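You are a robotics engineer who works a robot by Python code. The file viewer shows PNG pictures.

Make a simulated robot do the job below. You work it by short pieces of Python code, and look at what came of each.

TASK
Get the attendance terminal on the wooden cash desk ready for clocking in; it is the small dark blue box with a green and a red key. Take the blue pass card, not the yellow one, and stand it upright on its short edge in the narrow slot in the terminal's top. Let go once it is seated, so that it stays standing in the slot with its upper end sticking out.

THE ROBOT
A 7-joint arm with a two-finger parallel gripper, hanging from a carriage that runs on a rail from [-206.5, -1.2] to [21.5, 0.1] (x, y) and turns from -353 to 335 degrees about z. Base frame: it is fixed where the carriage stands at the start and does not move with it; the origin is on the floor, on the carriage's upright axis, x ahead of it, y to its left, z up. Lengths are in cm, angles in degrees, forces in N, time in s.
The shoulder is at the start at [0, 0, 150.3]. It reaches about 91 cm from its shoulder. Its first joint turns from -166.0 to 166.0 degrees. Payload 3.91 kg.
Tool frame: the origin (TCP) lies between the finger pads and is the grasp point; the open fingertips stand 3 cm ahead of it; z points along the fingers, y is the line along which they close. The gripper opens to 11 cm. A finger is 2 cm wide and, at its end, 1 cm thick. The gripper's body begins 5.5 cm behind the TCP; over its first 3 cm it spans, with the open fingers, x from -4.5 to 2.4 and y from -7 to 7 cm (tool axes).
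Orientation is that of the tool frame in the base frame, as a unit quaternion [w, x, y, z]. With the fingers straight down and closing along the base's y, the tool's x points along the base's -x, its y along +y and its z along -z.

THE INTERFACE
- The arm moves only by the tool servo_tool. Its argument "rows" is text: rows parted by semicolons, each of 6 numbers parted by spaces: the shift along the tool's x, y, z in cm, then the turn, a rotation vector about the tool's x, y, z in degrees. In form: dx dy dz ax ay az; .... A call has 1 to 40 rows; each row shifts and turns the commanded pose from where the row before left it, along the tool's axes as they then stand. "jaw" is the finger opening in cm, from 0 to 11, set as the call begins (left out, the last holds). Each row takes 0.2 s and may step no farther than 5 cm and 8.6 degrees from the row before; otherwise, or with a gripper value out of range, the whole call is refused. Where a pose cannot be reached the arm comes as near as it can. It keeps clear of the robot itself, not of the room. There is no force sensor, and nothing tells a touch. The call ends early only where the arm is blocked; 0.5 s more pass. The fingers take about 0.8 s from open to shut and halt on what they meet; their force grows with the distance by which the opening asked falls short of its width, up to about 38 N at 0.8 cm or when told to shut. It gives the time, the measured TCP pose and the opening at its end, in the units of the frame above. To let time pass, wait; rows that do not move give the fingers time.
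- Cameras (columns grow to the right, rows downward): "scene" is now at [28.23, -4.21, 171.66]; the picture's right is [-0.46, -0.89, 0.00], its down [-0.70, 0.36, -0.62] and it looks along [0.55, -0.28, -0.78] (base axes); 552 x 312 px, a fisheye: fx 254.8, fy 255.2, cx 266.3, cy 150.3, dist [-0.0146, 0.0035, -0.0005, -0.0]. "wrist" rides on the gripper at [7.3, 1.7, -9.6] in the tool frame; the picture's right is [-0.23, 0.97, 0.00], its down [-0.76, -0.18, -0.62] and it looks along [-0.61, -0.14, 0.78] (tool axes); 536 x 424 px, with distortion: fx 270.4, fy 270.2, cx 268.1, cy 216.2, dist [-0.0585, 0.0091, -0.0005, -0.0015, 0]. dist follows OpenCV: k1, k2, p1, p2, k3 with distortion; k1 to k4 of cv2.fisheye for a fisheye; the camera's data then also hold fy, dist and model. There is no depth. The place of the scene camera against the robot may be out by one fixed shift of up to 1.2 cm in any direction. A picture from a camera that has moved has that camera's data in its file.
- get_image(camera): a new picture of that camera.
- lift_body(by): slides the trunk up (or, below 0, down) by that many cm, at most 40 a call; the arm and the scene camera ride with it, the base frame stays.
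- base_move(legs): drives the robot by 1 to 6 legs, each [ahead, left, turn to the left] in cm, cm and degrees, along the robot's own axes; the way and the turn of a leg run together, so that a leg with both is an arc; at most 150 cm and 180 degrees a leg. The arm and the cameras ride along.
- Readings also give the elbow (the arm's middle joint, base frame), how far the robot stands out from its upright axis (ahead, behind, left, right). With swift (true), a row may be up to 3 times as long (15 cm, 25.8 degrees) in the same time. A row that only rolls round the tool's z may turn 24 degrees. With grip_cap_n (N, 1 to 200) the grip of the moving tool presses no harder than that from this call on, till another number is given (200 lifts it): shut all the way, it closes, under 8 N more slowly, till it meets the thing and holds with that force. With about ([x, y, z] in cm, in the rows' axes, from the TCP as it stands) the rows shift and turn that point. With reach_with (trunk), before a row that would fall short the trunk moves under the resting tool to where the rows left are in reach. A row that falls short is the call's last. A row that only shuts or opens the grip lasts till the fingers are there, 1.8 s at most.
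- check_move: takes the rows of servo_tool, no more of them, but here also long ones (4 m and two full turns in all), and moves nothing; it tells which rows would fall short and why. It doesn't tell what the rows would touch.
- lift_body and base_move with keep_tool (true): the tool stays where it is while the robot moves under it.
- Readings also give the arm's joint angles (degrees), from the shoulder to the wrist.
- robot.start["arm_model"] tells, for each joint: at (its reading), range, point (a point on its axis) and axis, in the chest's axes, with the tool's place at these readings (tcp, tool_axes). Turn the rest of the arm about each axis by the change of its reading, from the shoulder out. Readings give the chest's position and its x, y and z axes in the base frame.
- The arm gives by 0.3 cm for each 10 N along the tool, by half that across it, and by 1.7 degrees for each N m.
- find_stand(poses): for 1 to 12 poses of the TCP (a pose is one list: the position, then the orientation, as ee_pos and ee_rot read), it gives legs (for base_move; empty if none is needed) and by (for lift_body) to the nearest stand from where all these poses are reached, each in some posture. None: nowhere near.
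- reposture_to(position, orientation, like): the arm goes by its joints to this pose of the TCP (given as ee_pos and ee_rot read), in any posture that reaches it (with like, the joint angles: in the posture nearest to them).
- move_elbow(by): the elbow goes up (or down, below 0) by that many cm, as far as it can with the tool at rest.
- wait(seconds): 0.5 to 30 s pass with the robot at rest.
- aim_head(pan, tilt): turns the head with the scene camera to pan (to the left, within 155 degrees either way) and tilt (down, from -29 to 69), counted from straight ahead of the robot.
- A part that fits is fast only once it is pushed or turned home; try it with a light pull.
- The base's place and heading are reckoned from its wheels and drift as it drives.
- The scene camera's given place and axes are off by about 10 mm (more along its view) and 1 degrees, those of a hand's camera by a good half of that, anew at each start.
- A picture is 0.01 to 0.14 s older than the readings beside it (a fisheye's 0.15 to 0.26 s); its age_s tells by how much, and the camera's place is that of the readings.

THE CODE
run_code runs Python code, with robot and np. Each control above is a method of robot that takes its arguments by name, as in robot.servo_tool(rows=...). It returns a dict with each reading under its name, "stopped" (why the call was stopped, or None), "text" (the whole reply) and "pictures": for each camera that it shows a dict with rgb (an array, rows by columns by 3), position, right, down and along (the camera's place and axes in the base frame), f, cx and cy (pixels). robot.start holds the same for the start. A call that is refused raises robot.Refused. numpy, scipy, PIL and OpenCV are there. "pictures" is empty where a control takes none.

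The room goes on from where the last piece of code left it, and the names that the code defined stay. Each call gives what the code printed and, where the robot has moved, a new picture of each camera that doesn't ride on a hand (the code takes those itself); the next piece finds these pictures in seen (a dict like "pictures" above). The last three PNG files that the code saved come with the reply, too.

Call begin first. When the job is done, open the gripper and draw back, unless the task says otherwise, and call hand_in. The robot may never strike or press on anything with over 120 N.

Request:
begin()

```text
The code runs in /workdir/runs/start0.
time_s: 0.0
ee_pos: [47.62, 17.67, 109.94]
ee_rot: [0.0, 0.0, 1.0, 0.0]
opening: 11.02
joint angles: [-20.2, 24.2, -0.4, 90.8, 0.2, -115.0, 20.6]
elbow: [16.94, 6.21, 119.48]
trunk travel left (down, up): [-42.5, 15.5]
robot x, y, heading: [0.03, 0.17, -0.2]
stands out: [52.7, 9.4, 24.8, 12.4]
chest position: [-0.02, 0.03, 150.29]
chest axes: [[1.0, 0.0, 0.0], [0.0, 1.0, 0.0], [0.0, 0.0, 1.0]]
head pan, tilt: [-27.1, 51.5]
at 0 s; pictures: scene
```

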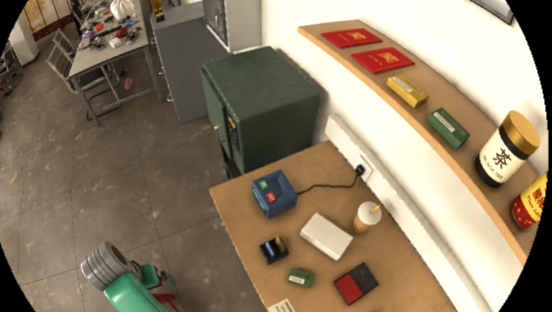

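```python
import cv2, json
from PIL import Image
print({k:v for k,v in robot.start.items() if k not in('pictures',)})
def save(p,name,s=2,crop=None):
    im=p['rgb']
    if crop: im=im[crop[1]:crop[3],crop[0]:crop[2]]
    Image.fromarray(cv2.resize(im,None,fx=s,fy=s,interpolation=cv2.INTER_CUBIC)).save(name)
sc=robot.get_image(camera='scene')['pictures']['scene']
w=robot.get_image(camera='wrist')['pictures']['wrist']
print({k:v for k,v in sc.items() if k!='rgb'})
print({k:v for k,v in w.items() if k!='rgb'})
save(sc,'a.png',6,(200,140,410,312)); save(w,'b.png',2)
```

```text
{'stopped': None, 'text': 'time_s: 0.0\nee_pos: [47.62, 17.67, 109.94]\nee_rot: [0.0, 0.0, 1.0, 0.0]\nopening: 11.02\njoint angles: [-20.2, 24.2, -0.4, 90.8, 0.2, -115.0, 20.6]\nelbow: [16.94, 6.21, 119.48]\ntrunk travel left (down, up): [-42.5, 15.5]\nrobot x, y, heading: [0.03, 0.17, -0.2]\nstands out: [52.7, 9.4, 24.8, 12.4]\nchest position: [-0.02, 0.03, 150.29]\nchest axes: [[1.0, 0.0, 0.0], [0.0, 1.0, 0.0], [0.0, 0.0, 1.0]]\nhead pan, tilt: [-27.1, 51.5]', 'time_s': 0.0, 'ee_pos': [47.62, 17.67, 109.94], 'ee_rot': [0.0, 0.0, 1.0, 0.0], 'opening': 11.02, 'joint angles': [-20.2, 24.2, -0.4, 90.8, 0.2, -115.0, 20.6], 'elbow': [16.94, 6.21, 119.48], 'trunk travel left (down, up)': [-42.5, 15.5], 'robot x, y, heading': [0.03, 0.17, -0.2], 'stands out': [52.7, 9.4, 24.8, 12.4], 'chest position': [-0.02, 0.03, 150.29], 'chest axes': [[1.0, 0.0, 0.0], [0.0, 1.0, 0.0], [0.0, 0.0, 1.0]], 'head pan, tilt': [-27.1, 51.5], 'arm_model': {'at': [-20.22, 24.17, -0.36, 90.81, 0.16, -114.98, 20.62], 'range': [[-164.0, 164.0], [-66.0, 124.0], [-147.0, 147.0], [2.0, 147.0], [-164.0, 164.0], [-115.0, 115.0], [-172.0, 172.0]], 'point': [[0.0, 0.0, 10.28], [0.0, 0.0, 0.0], [4.1, 1.51, -9.73], [16.86, 6.24, -30.91],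 [27.7, 10.3, -29.65], [47.57, 17.78, -19.77], [47.57, 17.78, -26.77]], 'axis': [[0.0, 0.0, -1.0], [0.3457, -0.9383, 0.0], [0.3841, 0.1415, -0.9124], [0.351, -0.9364, 0.0025], [0.8484, 0.3192, 0.4222], [0.3521, -0.936, 0.0], [0.0, 0.0, -1.0]], 'slides': [False, False, False, False, False, False, False], 'tcp': [47.57, 17.78, -40.27], 'tool_axes': [[-1.0, 0.0, 0.0], [0.0, 1.0, 0.0], [0.0, 0.0, -1.0]]}}
{'position': array([ 28.23,  -4.21, 171.66]), 'right': array([-0.4556, -0.8902,  0.    ]), 'down': array([-0.6965,  0.3564, -0.6228]), 'along': array([ 0.5544, -0.2837, -0.7824]), 'f': 254.8, 'cx': 266.3, 'cy': 150.3, 'fy': 255.2, 'dist': array([-0.0146,  0.0035, -0.0005, -0.    ]), 'model': 'fisheye', 'age_s': 0.237}
{'position': array([ 40.29,  19.36, 119.64]), 'right': array([ 2.273e-01,  9.738e-01, -3.000e-04]), 'down': array([ 0.7618, -0.1777,  0.623 ]), 'along': array([ 0.6066, -0.1418, -0.7823]), 'f': 270.4, 'cx': 268.1, 'cy': 216.2, 'fy': 270.2, 'dist': array([-0.0585,  0.0091, -0.0005, -0.0015,  0.    ]), 'model': 'radial', 'age_s': 0.101}
at 0 s; pictures: a.png, b.png
```

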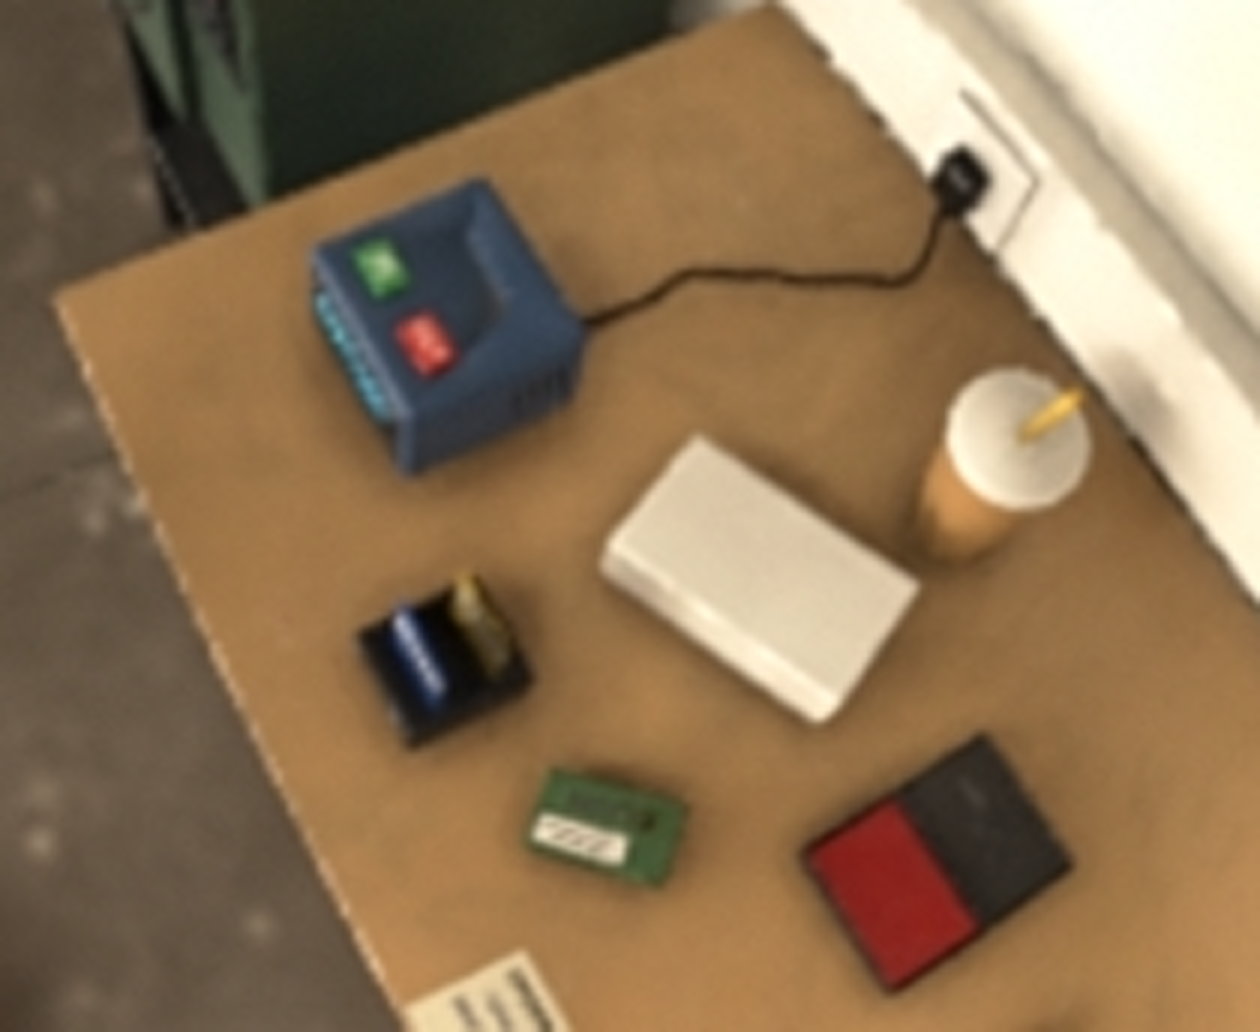

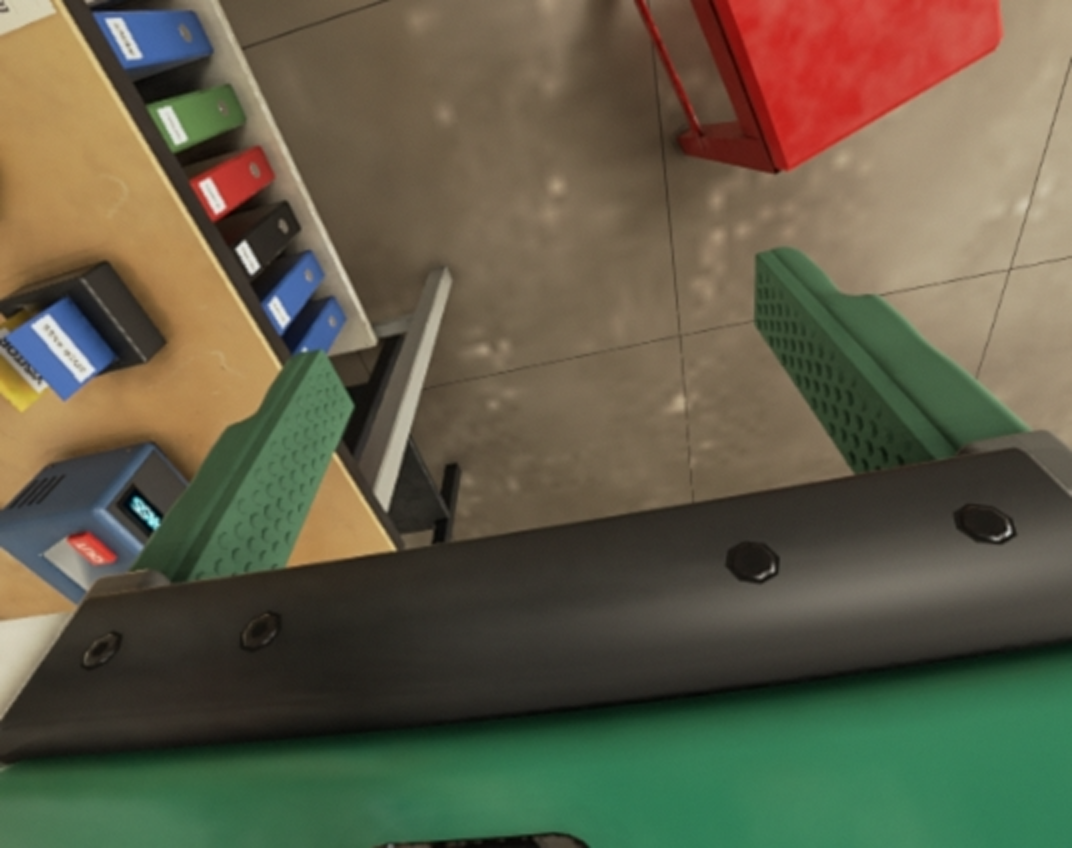

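```python
from scipy.spatial.transform import Rotation as Rot
np.set_printoptions(precision=2,suppress=True)
def Kof(p): return np.array([[p['f'],0,p['cx']],[0,p.get('fy',p['f']),p['cy']],[0,0,1.]])
def Rof(p): return np.array([p['right'],p['down'],p['along']],float).T
def ray(p,u,v):
    pt=np.array([[[u,v]]],float)
    if p['model']=='fisheye': x=cv2.fisheye.undistortPoints(pt,Kof(p),np.array(p['dist'],float))[0,0]
    else: x=cv2.undistortPointsIter(pt,Kof(p),np.array(p['dist'],float),None,None,(3,50,1e-8))[0,0]
    d=Rof(p)@np.array([x[0],x[1],1.]); return np.array(p['position'],float),d/np.linalg.norm(d)
def proj(p,X):
    X=np.atleast_2d(np.array(X,float)); c=(X-p['position'])@Rof(p)
    if p['model']=='fisheye': r=cv2.fisheye.projectPoints(c[None],np.zeros(3),np.zeros(3),Kof(p),np.array(p['dist'],float))[0][0]
    else: r=cv2.projectPoints(c,np.zeros(3),np.zeros(3),Kof(p),np.array(p['dist'],float))[0][:,0]
    return r
def tri(obs):
    A=np.zeros((3,3));b=np.zeros(3);rs=[ray(*o) for o in obs]
    for o,d in rs:
        M=np.eye(3)-np.outer(d,d);A+=M;b+=M@o
    X=np.linalg.solve(A,b)
    return X,np.array([np.linalg.norm(np.cross(X-o,d)) for o,d in rs])
def onz(p,u,v,z):
    o,d=ray(p,u,v);return o+d*(z-o[2])/d[2]
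S=lambda x,y:(sc,200+(x+.5)/6-.5,140+(y+.5)/6-.5)
W=lambda x,y:(w,x/2,y/2)
print('card top far',tri([S(400,612),W(65,400)]))
print('card top near',tri([S(440,700),W(0,342)]))
print('red key',tri([S(425,343),W(91,548)]))
print('term corner bottom',tri([S(412,472),W(152,443)]))
print('holder corner',tri([S(412,745),W(107,262)]))
for z in (72,75,78):
  print(z,[onz(*S(*q),z) for q in [(55,297),(775,5),(405,1020),(1255,600),(1000,540)]])
```

```text
card top far (array([ 52.15, -16.11,  90.82]), array([0.53, 0.53]))
card top near (array([ 46.76, -15.58,  91.82]), array([0.86, 0.86]))
red key (array([ 65.71, -24.99,  91.47]), array([0.05, 0.05]))
term corner bottom (array([ 62.36, -22.37,  82.08]), array([0.2, 0.2]))
holder corner (array([ 46.51, -14.22,  82.19]), array([0.24, 0.24]))
72 [array([90.7 , -6.67, 72.  ]), array([ 89.76, -72.7 ,  72.  ]), array([32.08, -6.51, 72.  ]), array([ 24.77, -73.71,  72.  ]), array([ 40.34, -58.85,  72.  ])]
75 [array([88.82, -6.59, 75.  ]), array([ 87.91, -70.64,  75.  ]), array([31.96, -6.44, 75.  ]), array([ 24.87, -71.62,  75.  ]), array([ 39.97, -57.21,  75.  ])]
78 [array([86.94, -6.52, 78.  ]), array([ 86.06, -68.58,  78.  ]), array([31.85, -6.37, 78.  ]), array([ 24.98, -69.53,  78.  ]), array([ 39.61, -55.56,  78.  ])]
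at 0 s; pictures: none, as the robot has not moved
```

```python
st=dict(robot.start)
def upd(r):
    global st
    st=r
    if r.get('stopped'): print('STOPPED',r['stopped'])
    return r
def q2R(q): return Rot.from_quat([q[1],q[2],q[3],q[0]]).as_matrix()
def R2q(R):
    q=Rot.from_matrix(R).as_quat(); return [q[3],q[0],q[1],q[2]]
def pose(): return np.array(st['ee_pos'],float),q2R(st['ee_rot'])
R0=np.diag([-1.,1,-1])
def Rz(a): return Rot.from_euler('z',a,degrees=True).as_matrix()
def Ry(a): return Rot.from_euler('y',a,degrees=True).as_matrix()
def Rx(a): return Rot.from_euler('x',a,degrees=True).as_matrix()
def mkrows(p,R=None,step=3,astep=6,frm=None):
    p0,Ra=frm or pose(); p=np.array(p,float)
    if R is None: R=Ra
    rv=Rot.from_matrix(Ra.T@R).as_rotvec()
    n=int(max(1,np.ceil(np.linalg.norm(p-p0)/step),np.ceil(np.degrees(np.linalg.norm(rv))/astep)))
    rows=[];Rc=Ra
    for i in range(n):
        d=Rc.T@((p-p0)/n); a=np.degrees(rv/n)
        rows.append(' '.join('%.4f'%v for v in [*d,*a])); Rc=Rc@Rot.from_rotvec(rv/n).as_matrix()
    return ';'.join(rows)
def show(): print(st['ee_pos'],st['ee_rot'],'open',st['opening'],'j',st['joint angles'],'elb',st['elbow'],'t',st['time_s'])
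def go(p,R=None,step=3,astep=6,**kw):
    r=upd(robot.servo_tool(rows=mkrows(p,R,step,astep),**kw)); show(); return r
def chk(p,R=None): print(robot.check_move(rows=mkrows(p,R))['text'])
def wr(): return robot.get_image(camera='wrist')['pictures']['wrist']
def scn(): return robot.get_image(camera='scene')['pictures']['scene']
chk([52,-17,108],R0)
go([52,-17,108],R0)
w1=wr(); save(w1,'a.png',2)
```

```text
every row is in reach
[51.98, -16.96, 108.25] [-0.001, 0.0, 1.0, 0.001] open 11.02 j [3.6, 30.9, 21.6, 79.3, -11.4, -108.2, -25.9] elb [20.86, -2.79, 121.45] t 3.0
at 3 s; pictures: scene, a.png
```

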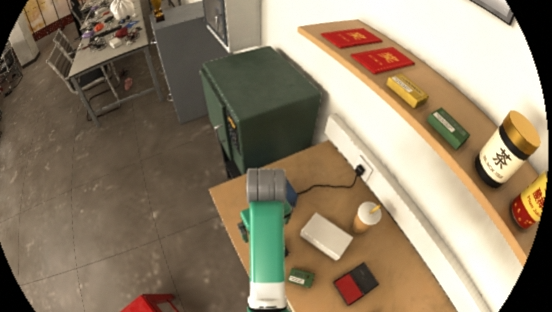

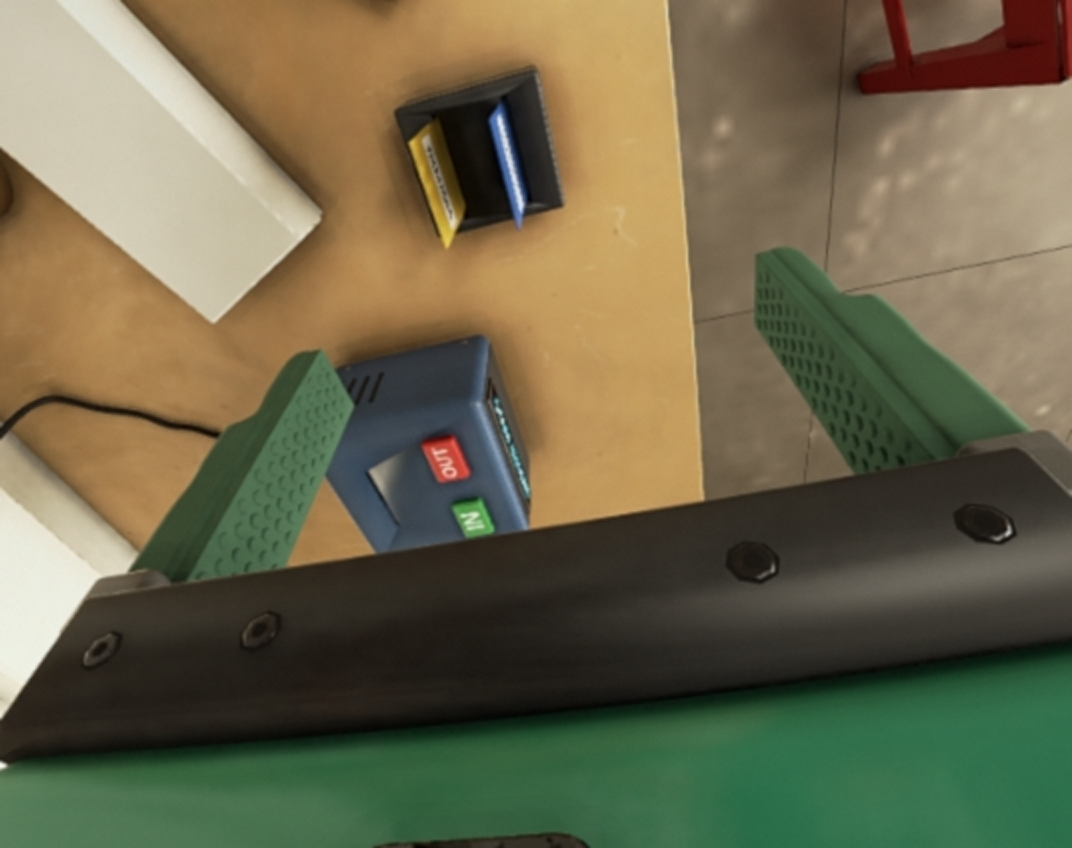

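```python
chk([68,-29,106],R0)
go([68,-29,106],R0)
w2=wr(); save(w2,'a.png',2); save(w2,'b.png',5,(150,60,380,270))
```

```text
would fall short: row 5, 6, 7 (row 5: the arm is stretched; short by 1.7 cm and 0.0 degrees; no clear posture reaches the last pose from here; with reach_with the robot looks for a place from which the rows are in reach)
[61.82, -24.57, 106.86] [0.0, 0.0, 1.0, 0.0] open 11.02 j [19.2, 65.2, 21.5, 12.6, -20.0, -76.9, -23.9] elb [31.63, -12.41, 138.4] t 4.4
at 4 s; pictures: scene, a.png, b.png
```

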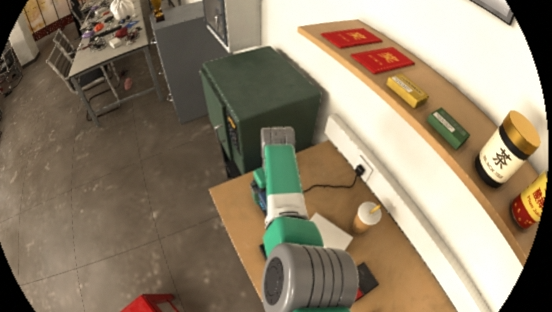

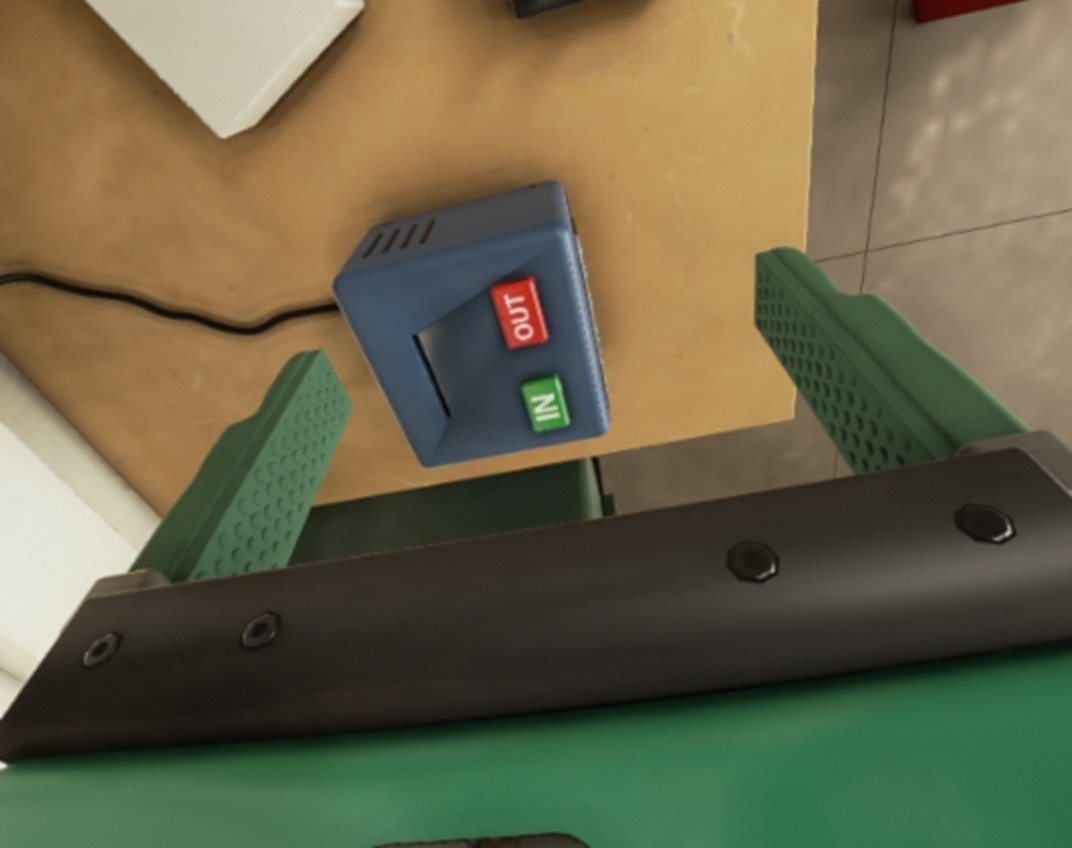

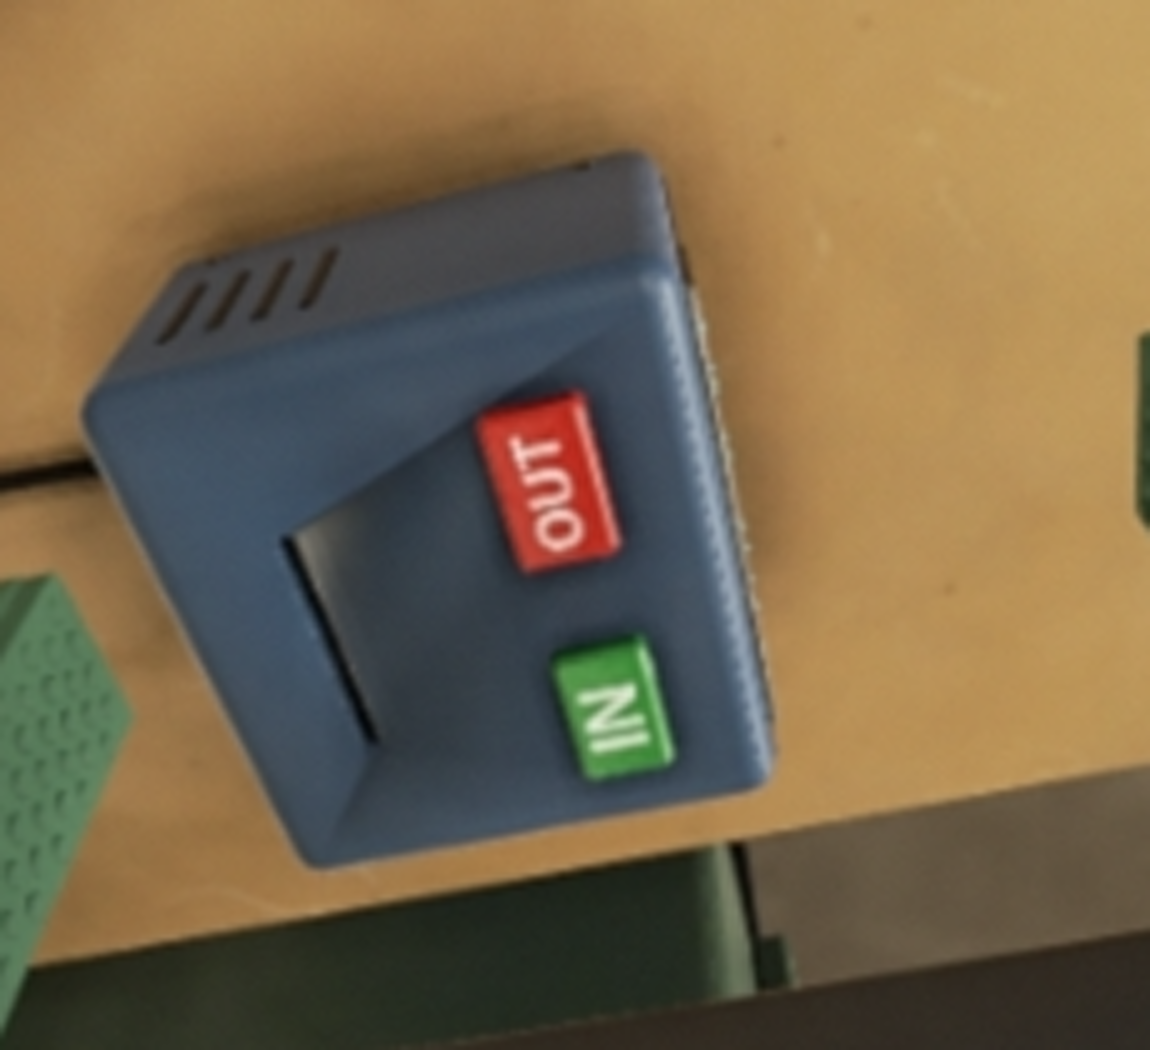

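```python
go([56,-21,107],R0)
poses=[[68,-30,96,0,0,1,0],[68,-30,106,0,0,1,0],[49,-16,92,0,0,1,0],[49,-16,104,0,0,1,0],[74,-30,102,0,0,1,0]]
print(robot.find_stand(poses=poses)['text'])
r=upd(robot.base_move(legs=[[18,0,0]],keep_tool=True)); print(r['text'])
```

```text
[56.08, -20.8, 106.97] [0.001, 0.0, 1.0, 0.0] open 11.02 j [8.2, 40.5, 23.0, 61.7, -14.9, -99.4, -28.6] elb [24.99, -5.08, 125.18] t 5.6
legs: [[21.17, 0.12, 0.0]]
by: -30.0
time_s: 9.6
ee_pos: [56.04, -20.71, 106.91]
ee_rot: [0.0, -0.001, 1.0, 0.0]
opening: 11.02
joint angles: [5.7, 12.6, 26.6, 104.0, -6.2, -115.2, -34.4]
elbow: [28.59, -2.41, 116.32]
trunk travel left (down, up): [-42.3, 15.7]
robot x, y, heading: [17.68, 0.36, 0.2]
stands out: [43.6, 9.4, 9.4, 27.9]
chest position: [17.78, 0.05, 150.14]
chest axes: [[1.0, 0.0031, 0.0001], [-0.0031, 1.0, 0.0], [-0.0001, 0.0, 1.0]]
head pan, tilt: [-27.1, 51.5]
at 10 s; pictures: scene
```

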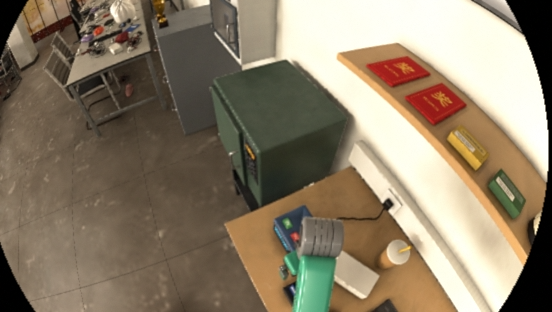

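```python
for p in ([68,-30,96],[68,-30,104],[49,-16,92],[49,-16,102],[49,-16,104],[74,-30,102]):
    print(p,end=' '); chk(p,R0)
```

```text
[68, -30, 96] every row is in reach
[68, -30, 104] every row is in reach
[49, -16, 92] every row is in reach
[49, -16, 102] every row is in reach
[49, -16, 104] every row is in reach
[74, -30, 102] every row is in reach
at 10 s; pictures: scene
```

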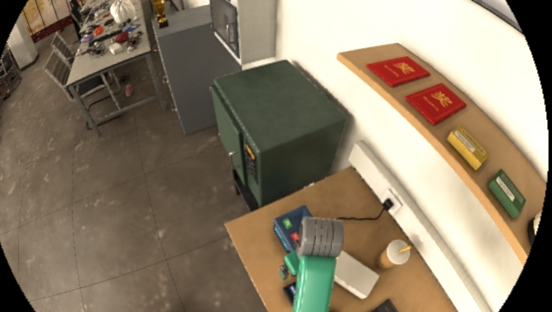

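```python
print(onz(sc,369,213,95),onz(sc,380,206,101))
V=[]
def snap():
    p=wr(); P,R=pose(); p=dict(p); p['tp']=P; p['tR']=R; V.append(p); return p
go([68,-29,101],R0); a=snap()
go([73,-31.5,100],R0); b=snap()
go([63,-32,100],R0); c=snap()
for i,p in enumerate(V): save(p,'v%d.png'%i,2)
```

```text
[ 41.91 -50.94  95.  ] [ 40.75 -52.29 101.  ]
[67.97, -28.95, 100.97] [-0.001, -0.001, 1.0, 0.0] open 11.02 j [17.2, 36.5, 24.6, 58.7, -14.4, -92.7, -38.1] elb [40.12, -8.48, 123.56] t 11.3
[72.94, -31.55, 100.05] [0.0, -0.001, 1.0, 0.0] open 11.02 j [25.8, 55.6, 21.9, 20.8, -18.6, -75.2, -33.7] elb [45.41, -14.67, 132.9] t 12.3
[62.86, -31.82, 100.06] [0.002, 0.004, 1.0, 0.001] open 11.02 j [20.4, 30.9, 25.2, 66.5, -12.5, -94.6, -43.0] elb [36.98, -8.83, 121.62] t 13.5
at 14 s; pictures: scene, v0.png, v1.png, v2.png
```

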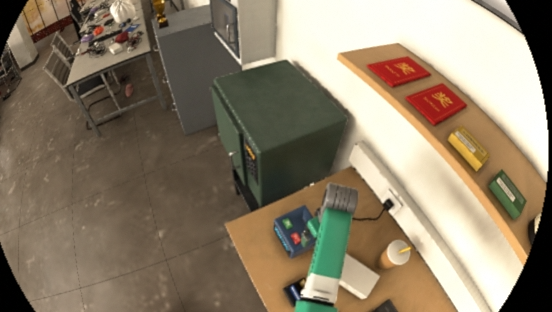

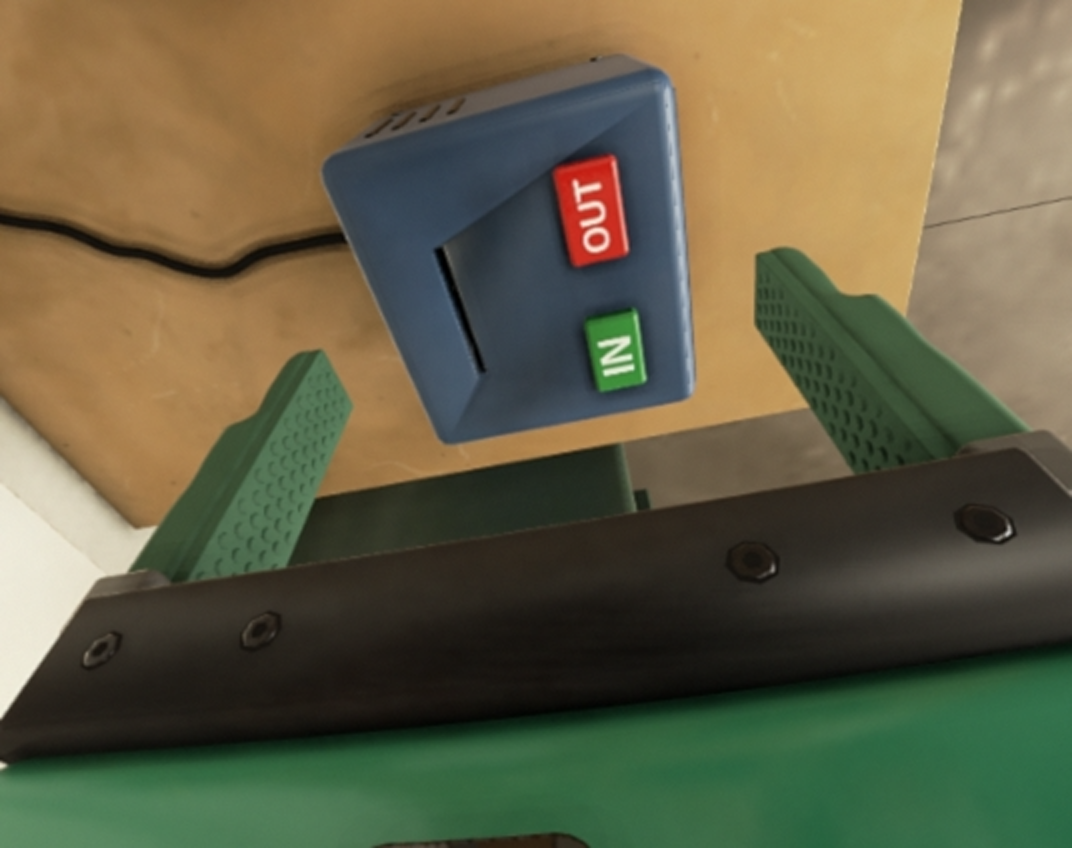

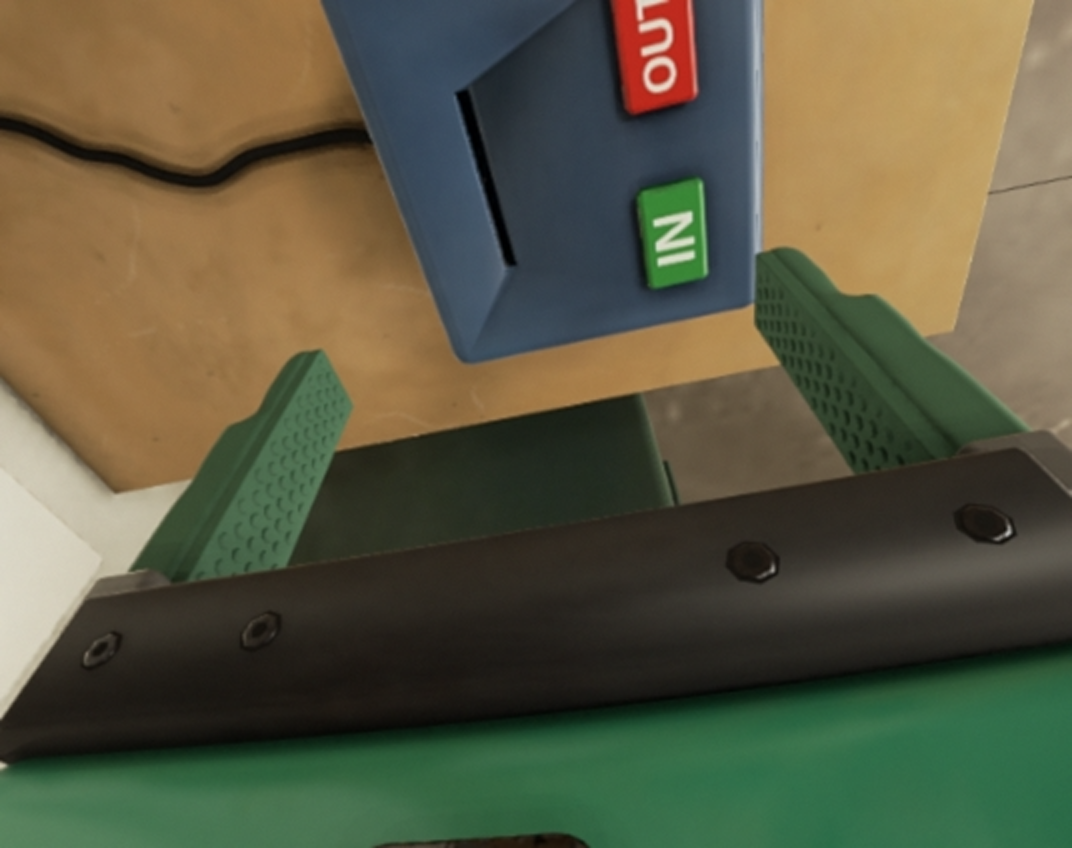

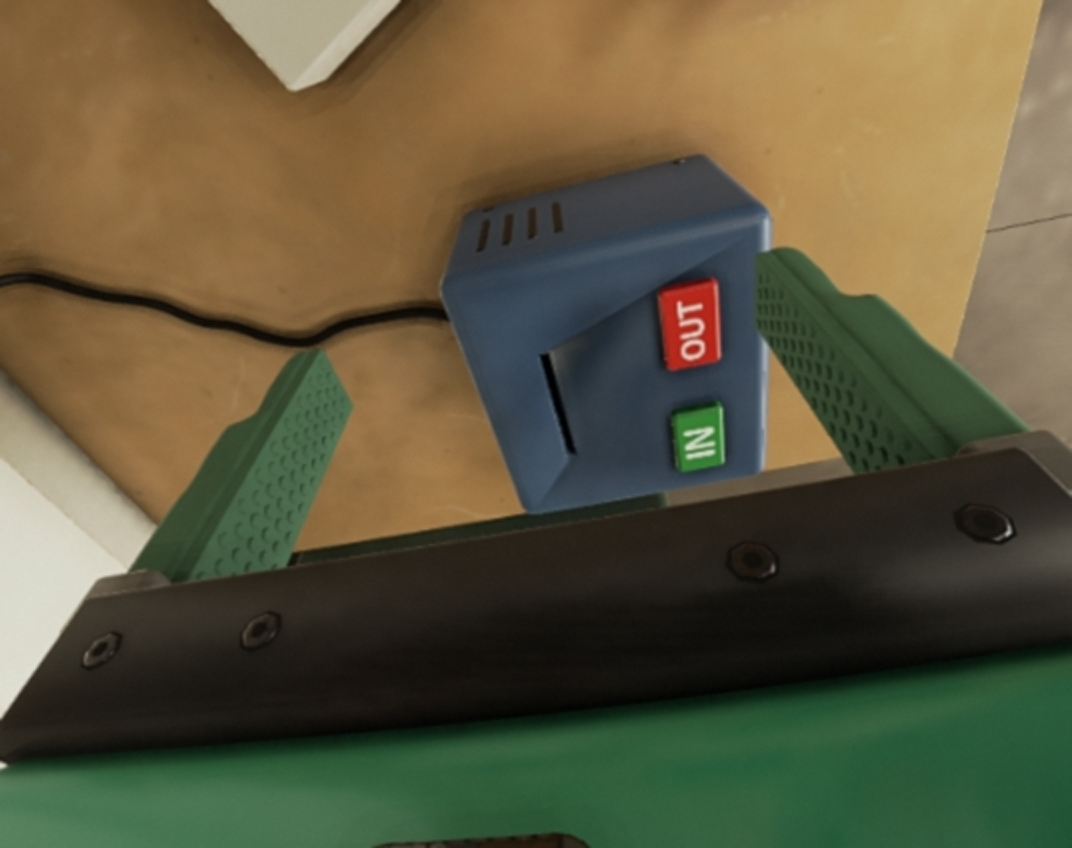

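```python
print(tri([(V[0],438/2,248/2),(V[1],462/2,92/2),(V[2],545/2,354/2)]))
print(tri([(V[0],482/2,372/2),(V[1],512/2,265/2),(V[2],573/2,454/2)]))
plan=[([67,-29,101],Rz(40)@R0),([68,-27,101],Rz(80)@R0),([66,-28,103],R0),([67,-29,101],Rz(-40)@R0),([68,-29,101],Rz(-75)@R0),([66,-29,102],Ry(20)@R0),([67,-28,102],Rx(15)@R0),([67,-29,102],Rx(-15)@R0)]
for p,R in plan:
    t=robot.check_move(rows=mkrows(p,R))['text']
    print(t)
    if 'every row' in t:
        go(p,R); upd(robot.wait(seconds=0.5)); snap()
def sheet(L,name,cols=3,s=1):
    ims=[x['rgb'] if isinstance(x,dict) else x for x in L]
    while len(ims)%cols: ims.append(np.zeros_like(ims[0]))
    im=np.vstack([np.hstack(ims[i:i+cols]) for i in range(0,len(ims),cols)])
    Image.fromarray(cv2.resize(im,None,fx=s,fy=s,interpolation=cv2.INTER_CUBIC)).save(name)
sheet(V[3:],'a.png')
```

```text
(array([ 67.08, -32.55,  89.95]), array([0.05, 0.02, 0.03]))
(array([ 72.95, -32.48,  89.83]), array([0.07, 0.05, 0.04]))
every row is in reach
[67.07, -29.08, 101.01] [-0.001, -0.344, 0.939, 0.0] open 11.02 j [22.0, 34.1, 15.9, 61.0, -9.1, -94.1, -76.0] elb [38.58, -9.3, 122.66] t 15.3
every row is in reach
[68.1, -27.01, 101.02] [-0.001, -0.644, 0.765, 0.0] open 11.02 j [22.6, 33.4, 10.4, 61.8, -5.8, -94.8, -111.9] elb [38.45, -9.51, 122.49] t 17.6
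every row is in reach
[65.79, -28.02, 102.89] [0.0, 0.002, 1.0, -0.001] open 11.02 j [15.3, 31.9, 24.8, 69.6, -13.0, -98.7, -38.4] elb [38.05, -6.95, 121.62] t 21.3
every row is in reach
[67.06, -28.83, 101.0] [0.002, 0.341, 0.94, 0.0] open 11.02 j [13.4, 35.9, 31.7, 61.6, -17.9, -92.9, -1.0] elb [40.25, -7.12, 123.07] t 23.7
every row is in reach
[68.09, -29.05, 100.95] [0.0, 0.609, 0.793, 0.001] open 11.02 j [11.3, 39.0, 37.5, 58.4, -22.5, -90.9, 32.6] elb [41.57, -6.76, 124.36] t 25.9
every row is in reach
[66.01, -29.16, 101.92] [-0.175, -0.001, 0.984, 0.001] open 11.02 j [21.8, 47.9, 18.6, 36.7, -24.7, -100.3, -33.1] elb [44.15, -11.58, 129.06] t 29.4
every row is in reach
[66.91, -28.0, 102.17] [-0.001, 0.001, 0.991, 0.13] open 11.02 j [19.0, 40.8, 32.1, 54.3, -9.6, -100.8, -43.2] elb [41.49, -10.06, 124.95] t 31.4
every row is in reach
[67.1, -28.84, 101.99] [0.001, 0.002, 0.992, -0.13] open 11.02 j [11.4, 29.7, 23.1, 70.1, -23.7, -89.3, -33.7] elb [37.76, -5.28, 120.81] t 33.3
at 34 s; pictures: scene, a.png
```

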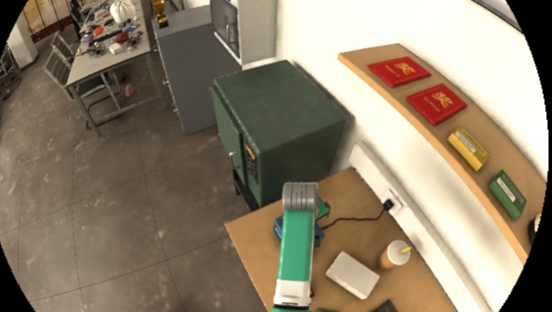

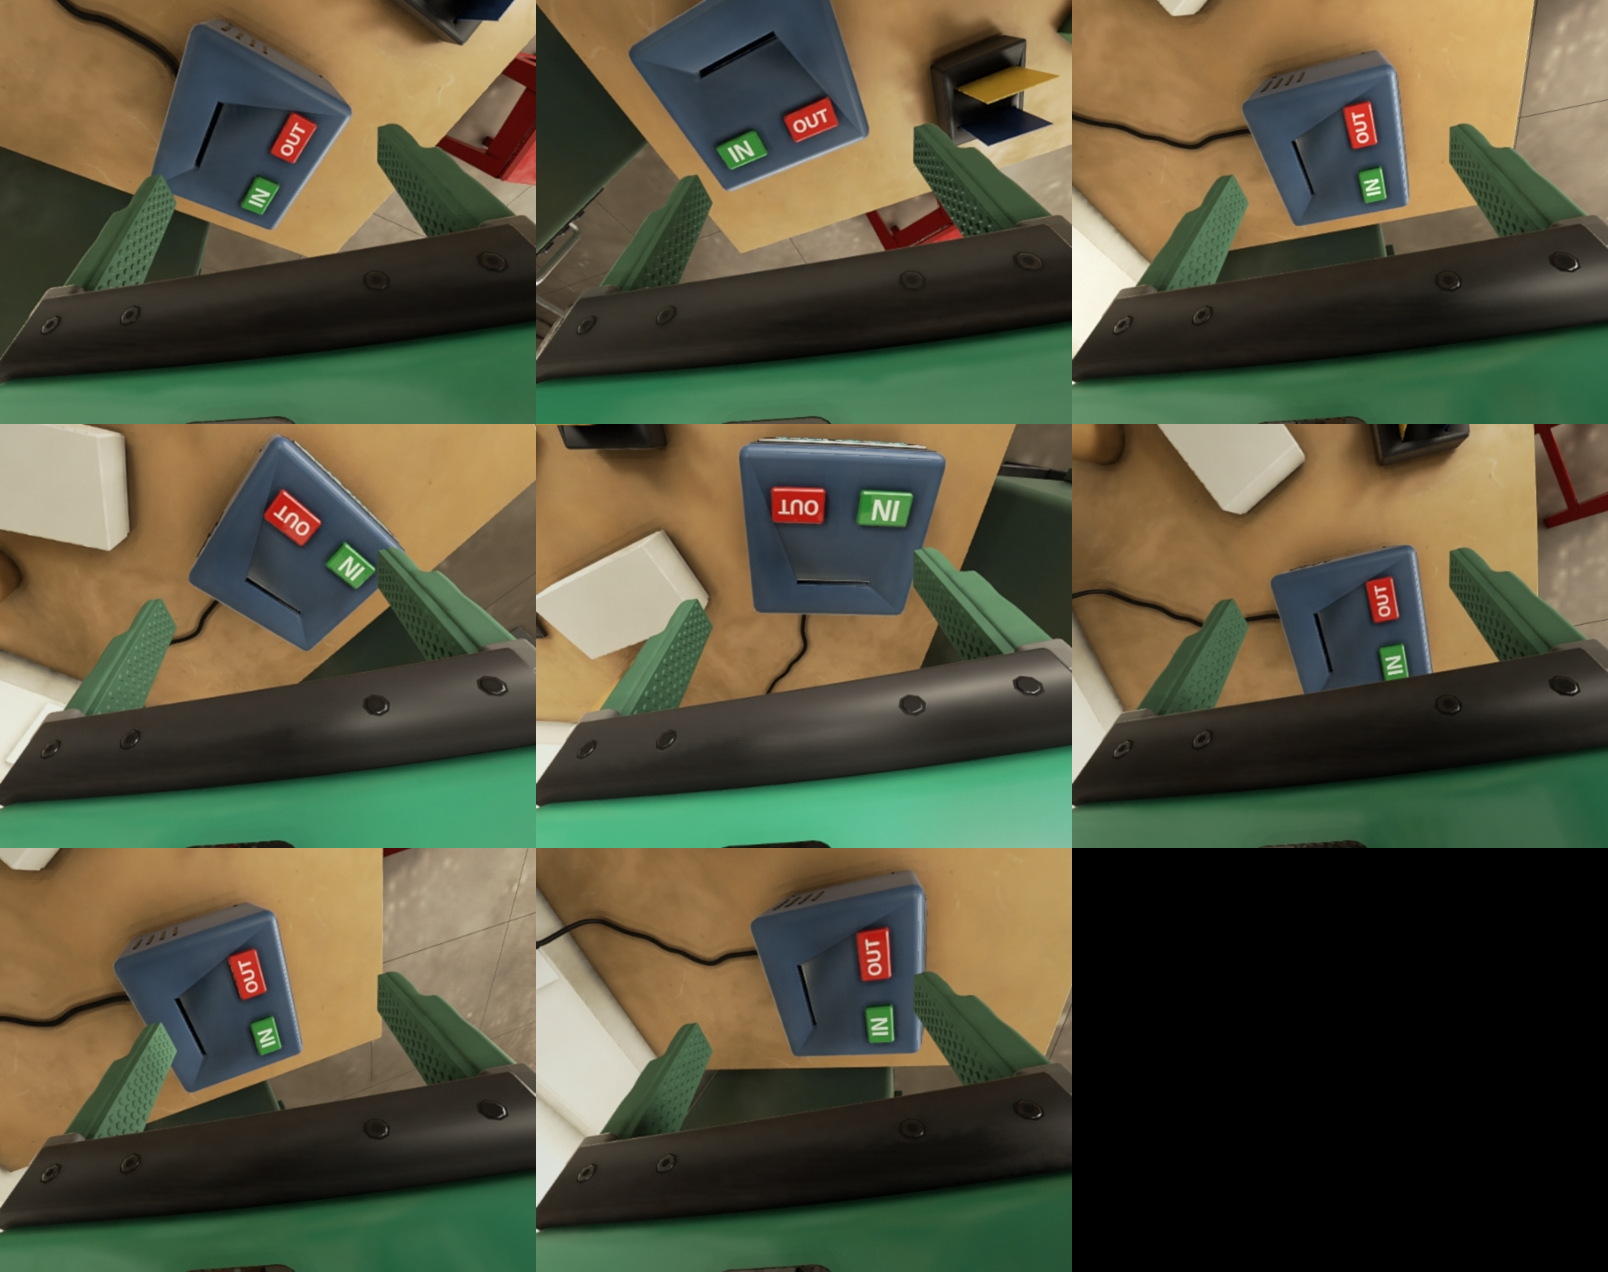

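```python
def ortho(p,x0,x1,y0,y1,z,res=0.03):
    xs=np.arange(x0,x1,res); ys=np.arange(y1,y0,-res)
    X,Y=np.meshgrid(xs,ys); P=np.c_[X.ravel(),Y.ravel(),np.full(X.size,z)]
    uv=proj(p,P).astype(np.float32).reshape(*X.shape,2)
    return cv2.remap(p['rgb'],uv[...,0],uv[...,1],cv2.INTER_CUBIC)
O=[ortho(p,63,77,-36,-22,89.9,0.035) for p in V]
sheet(O,'a.png',4)
for p in V:
    print(p['tR'].T@(p['position']-p['tp']), (p['tR'].T@Rof(p)).ravel()*100)
```

```text
[ 7.17  1.67 -9.58] [-22.45 -76.17 -60.78  97.45 -17.57 -13.96  -0.05 -62.36  78.17]
[ 7.25  1.74 -9.54] [-22.75 -76.16 -60.67  97.38 -17.77 -14.19   0.03 -62.31  78.21]
[ 7.18  1.62 -9.66] [-22.49 -76.18 -60.75  97.44 -17.38 -14.28   0.33 -62.4   78.13]
[ 7.24  1.7  -9.48] [-22.59 -76.2  -60.7   97.42 -17.62 -14.14   0.08 -62.33  78.21]
[ 7.15  1.64 -9.47] [-22.71 -76.15 -60.7   97.39 -17.72 -14.21   0.07 -62.35  78.19]
[ 7.19  1.68 -9.5 ] [-22.83 -76.12 -60.69  97.36 -17.78 -14.32   0.1  -62.36  78.18]
[ 7.15  1.62 -9.51] [-22.49 -76.27 -60.63  97.43 -17.54 -14.06   0.08 -62.25  78.27]
[ 7.22  1.62 -9.71] [-22.96 -76.11 -60.66  97.33 -18.02 -14.23  -0.1  -62.31  78.22]
[ 7.33  1.77 -9.71] [-22.65 -76.12 -60.77  97.41 -17.62 -14.21   0.11 -62.41  78.14]
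[ 7.24  1.76 -9.56] [-22.66 -76.21 -60.65  97.39 -17.65 -14.21   0.12 -62.28  78.23]
[ 7.07  1.59 -9.58] [-22.57 -76.23 -60.67  97.42 -17.65 -14.07   0.03 -62.27  78.24]
at 34 s; pictures: a.png
```

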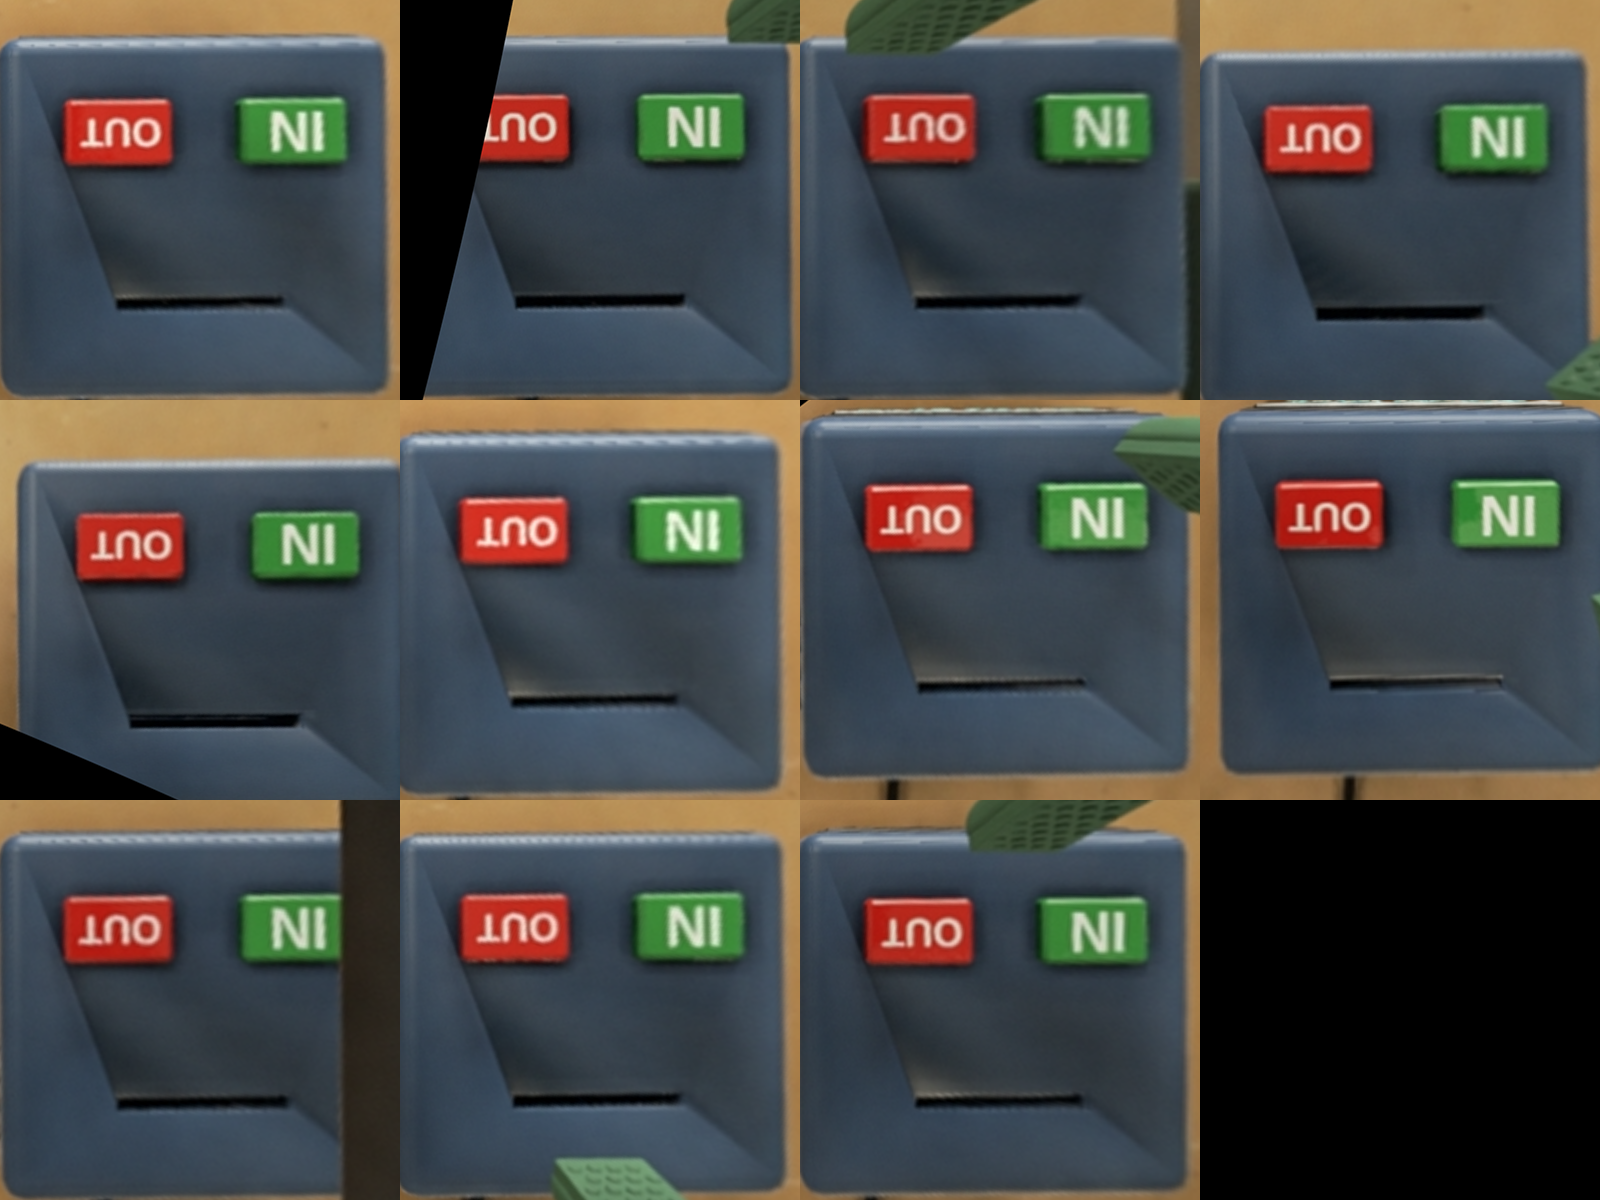

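```python
from scipy.optimize import least_squares
res=0.035
def o2w(px,py,z=89.9): return np.array([63+px*res,-22-py*res,z])
def match(A,B,c,h,srch=30):
    g=lambda I:cv2.GaussianBlur(I.astype(np.float32),(0,0),1.0)
    A=g(A);B=cv2.copyMakeBorder(g(B),60,60,60,60,cv2.BORDER_REPLICATE)
    T=A[c[1]-h[1]:c[1]+h[1]+1,c[0]-h[0]:c[0]+h[0]+1]
    Sx=B[60+c[1]-h[1]-srch:60+c[1]+h[1]+srch+1,60+c[0]-h[0]-srch:60+c[0]+h[0]+srch+1]
    m=cv2.matchTemplate(Sx,T,cv2.TM_CCOEFF_NORMED); _,mx,_,(i,j)=cv2.minMaxLoc(m)
    f=lambda a,b,c:0.5*(a-c)/(a-2*b+c)
    if not(0<i<2*srch and 0<j<2*srch): return None,0
    return (c[0]+i-srch+f(m[j,i-1],m[j,i],m[j,i+1]),c[1]+j-srch+f(m[j-1,i],m[j,i],m[j+1,i])),mx
feats={'O':(1,(143,127),(20,20)),'T':(0,(96,132),(20,20)),'N':(1,(287,127),(24,23)),'s0':(1,(116,301),(18,16)),'s1':(1,(285,300),(18,16))}
obs=[]
for k,(ref,c,h) in feats.items():
    out=[]
    for i,p in enumerate(V):
        q,mx=match(O[ref],O[i],c,h)
        out.append(round(mx,2))
        if mx>0.8: obs.append((k,i,proj(p,o2w(*q))[0]))
    print(k,out)
tc0=np.mean([p['tR'].T@(p['position']-p['tp']) for p in V],0)
Rc0=Rot.from_matrix([p['tR'].T@Rof(p) for p in V]).mean().as_matrix()
print(tc0,Rc0)
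def toolpose(p):
    Rb=Rot.from_matrix(Rof(p)).as_matrix()@Rc0.T
    R=Rot.from_matrix([Rb,p['tR']]).mean().as_matrix()
    return (p['position']-Rb@tc0+p['tp'])/2,R
def cam(p,he,dp=np.zeros(6)):
    P,R=toolpose(p); P=P+dp[:3]; R=Rot.from_rotvec(np.radians(dp[3:])).as_matrix()@R
    q=dict(p); Rc=R@Rot.from_rotvec(np.radians(he[3:])).as_matrix()@Rc0
    q['position']=P+R@(tc0+he[:3]); q['right'],q['down'],q['along']=Rc.T; q['P']=P;q['R']=R
    return q
def BA(obs,V):
    names=sorted({o[0] for o in obs}); n=len(names)
    X0=np.array([tri([(V[i],*uv) for k,i,uv in obs if k==nm])[0] for nm in names])
    def f(x):
        he=x[:6]; X=x[6:6+3*n].reshape(-1,3); D=x[6+3*n:].reshape(-1,6)
        C=[cam(p,he,d) for p,d in zip(V,D)]
        r=[(proj(C[i],X[names.index(k)])[0]-uv)/0.4 for k,i,uv in obs]
        return np.r_[np.ravel(r),he[:3]/0.6,he[3:]/0.7,(D/[.05,.05,.05,.1,.1,.1]).ravel()]
    s=least_squares(f,np.r_[np.zeros(6),X0.ravel(),np.zeros(6*len(V))],loss='soft_l1')
    cov=np.linalg.inv(s.jac.T@s.jac); sd=np.sqrt(np.diag(cov))
    print('he',s.x[:6],'sd',sd[:6],'rms px',0.4*np.sqrt(np.mean(s.fun[:2*len(obs)]**2)))
    X=dict(zip(names,s.x[6:6+3*n].reshape(-1,3)))
    for j,k in enumerate(names): print(k,X[k],sd[6+3*j:9+3*j])
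    return s.x[:6],X,s.x[6+3*n:].reshape(-1,6)
he,X,D=BA(obs,V); print(D)
C=[cam(p,he,d) for p,d in zip(V,D)]
sheet([ortho(p,65.5,74.5,-33.5,-30.5,X['s0'][2],0.017) for p in C],'a.png',3)
```

```text
O [0.99, 1.0, 0.97, 0.98, 0.99, 0.98, 0.98, 0.98, 0.98, 0.98, 0.98]
T [1.0, 0.64, 0.99, 0.99, 0.98, 0.99, 0.98, 0.99, 0.99, 0.99, 0.99]
N [0.99, 1.0, 0.97, 0.99, 0.99, 0.98, 0.99, 0.99, 0.99, 0.98, 0.98]
s0 [0.87, 1.0, 0.82, 0.99, 0.98, 0.77, 0.74, 0.72, 0.95, 0.96, 0.62]
s1 [0.97, 1.0, 0.98, 0.98, 0.98, 0.96, 0.92, 0.73, 0.98, 0.98, 0.95]
[ 7.2   1.67 -9.57] [[-0.23 -0.76 -0.61]
 [ 0.97 -0.18 -0.14]
 [ 0.   -0.62  0.78]]
he [-0.45 -0.09  0.08 -0.1  -0.53 -0.13] sd [0.12 0.12 0.14 0.31 0.3  0.29] rms px 0.09639744449732353
N [ 73.51 -26.56  90.34] [0.06 0.05 0.17]
O [ 68.58 -26.59  90.34] [0.04 0.04 0.16]
T [ 66.81 -26.59  90.35] [0.04 0.04 0.17]
s0 [ 67.72 -32.63  89.74] [0.04 0.05 0.18]
s1 [ 73.74 -32.59  89.6 ] [0.08 0.06 0.19]
[[-0.03  0.09  0.01  0.03  0.01  0.  ]
 [-0.01  0.02  0.    0.01  0.01  0.01]
 [-0.02 -0.04 -0.03 -0.04  0.02 -0.  ]
 [ 0.03 -0.04 -0.01 -0.02 -0.   -0.02]
 [-0.    0.    0.01 -0.    0.   -0.01]
 [ 0.05  0.01  0.02  0.02 -0.04 -0.  ]
 [ 0.04 -0.06  0.02 -0.03 -0.03 -0.01]
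 [-0.02  0.01 -0.01  0.    0.02 -0.  ]
 [-0.02  0.03 -0.01  0.02  0.02  0.01]
 [ 0.02 -0.01  0.   -0.01 -0.01  0.  ]
 [-0.01  0.01 -0.01  0.01  0.01  0.02]]
at 34 s; pictures: a.png
```

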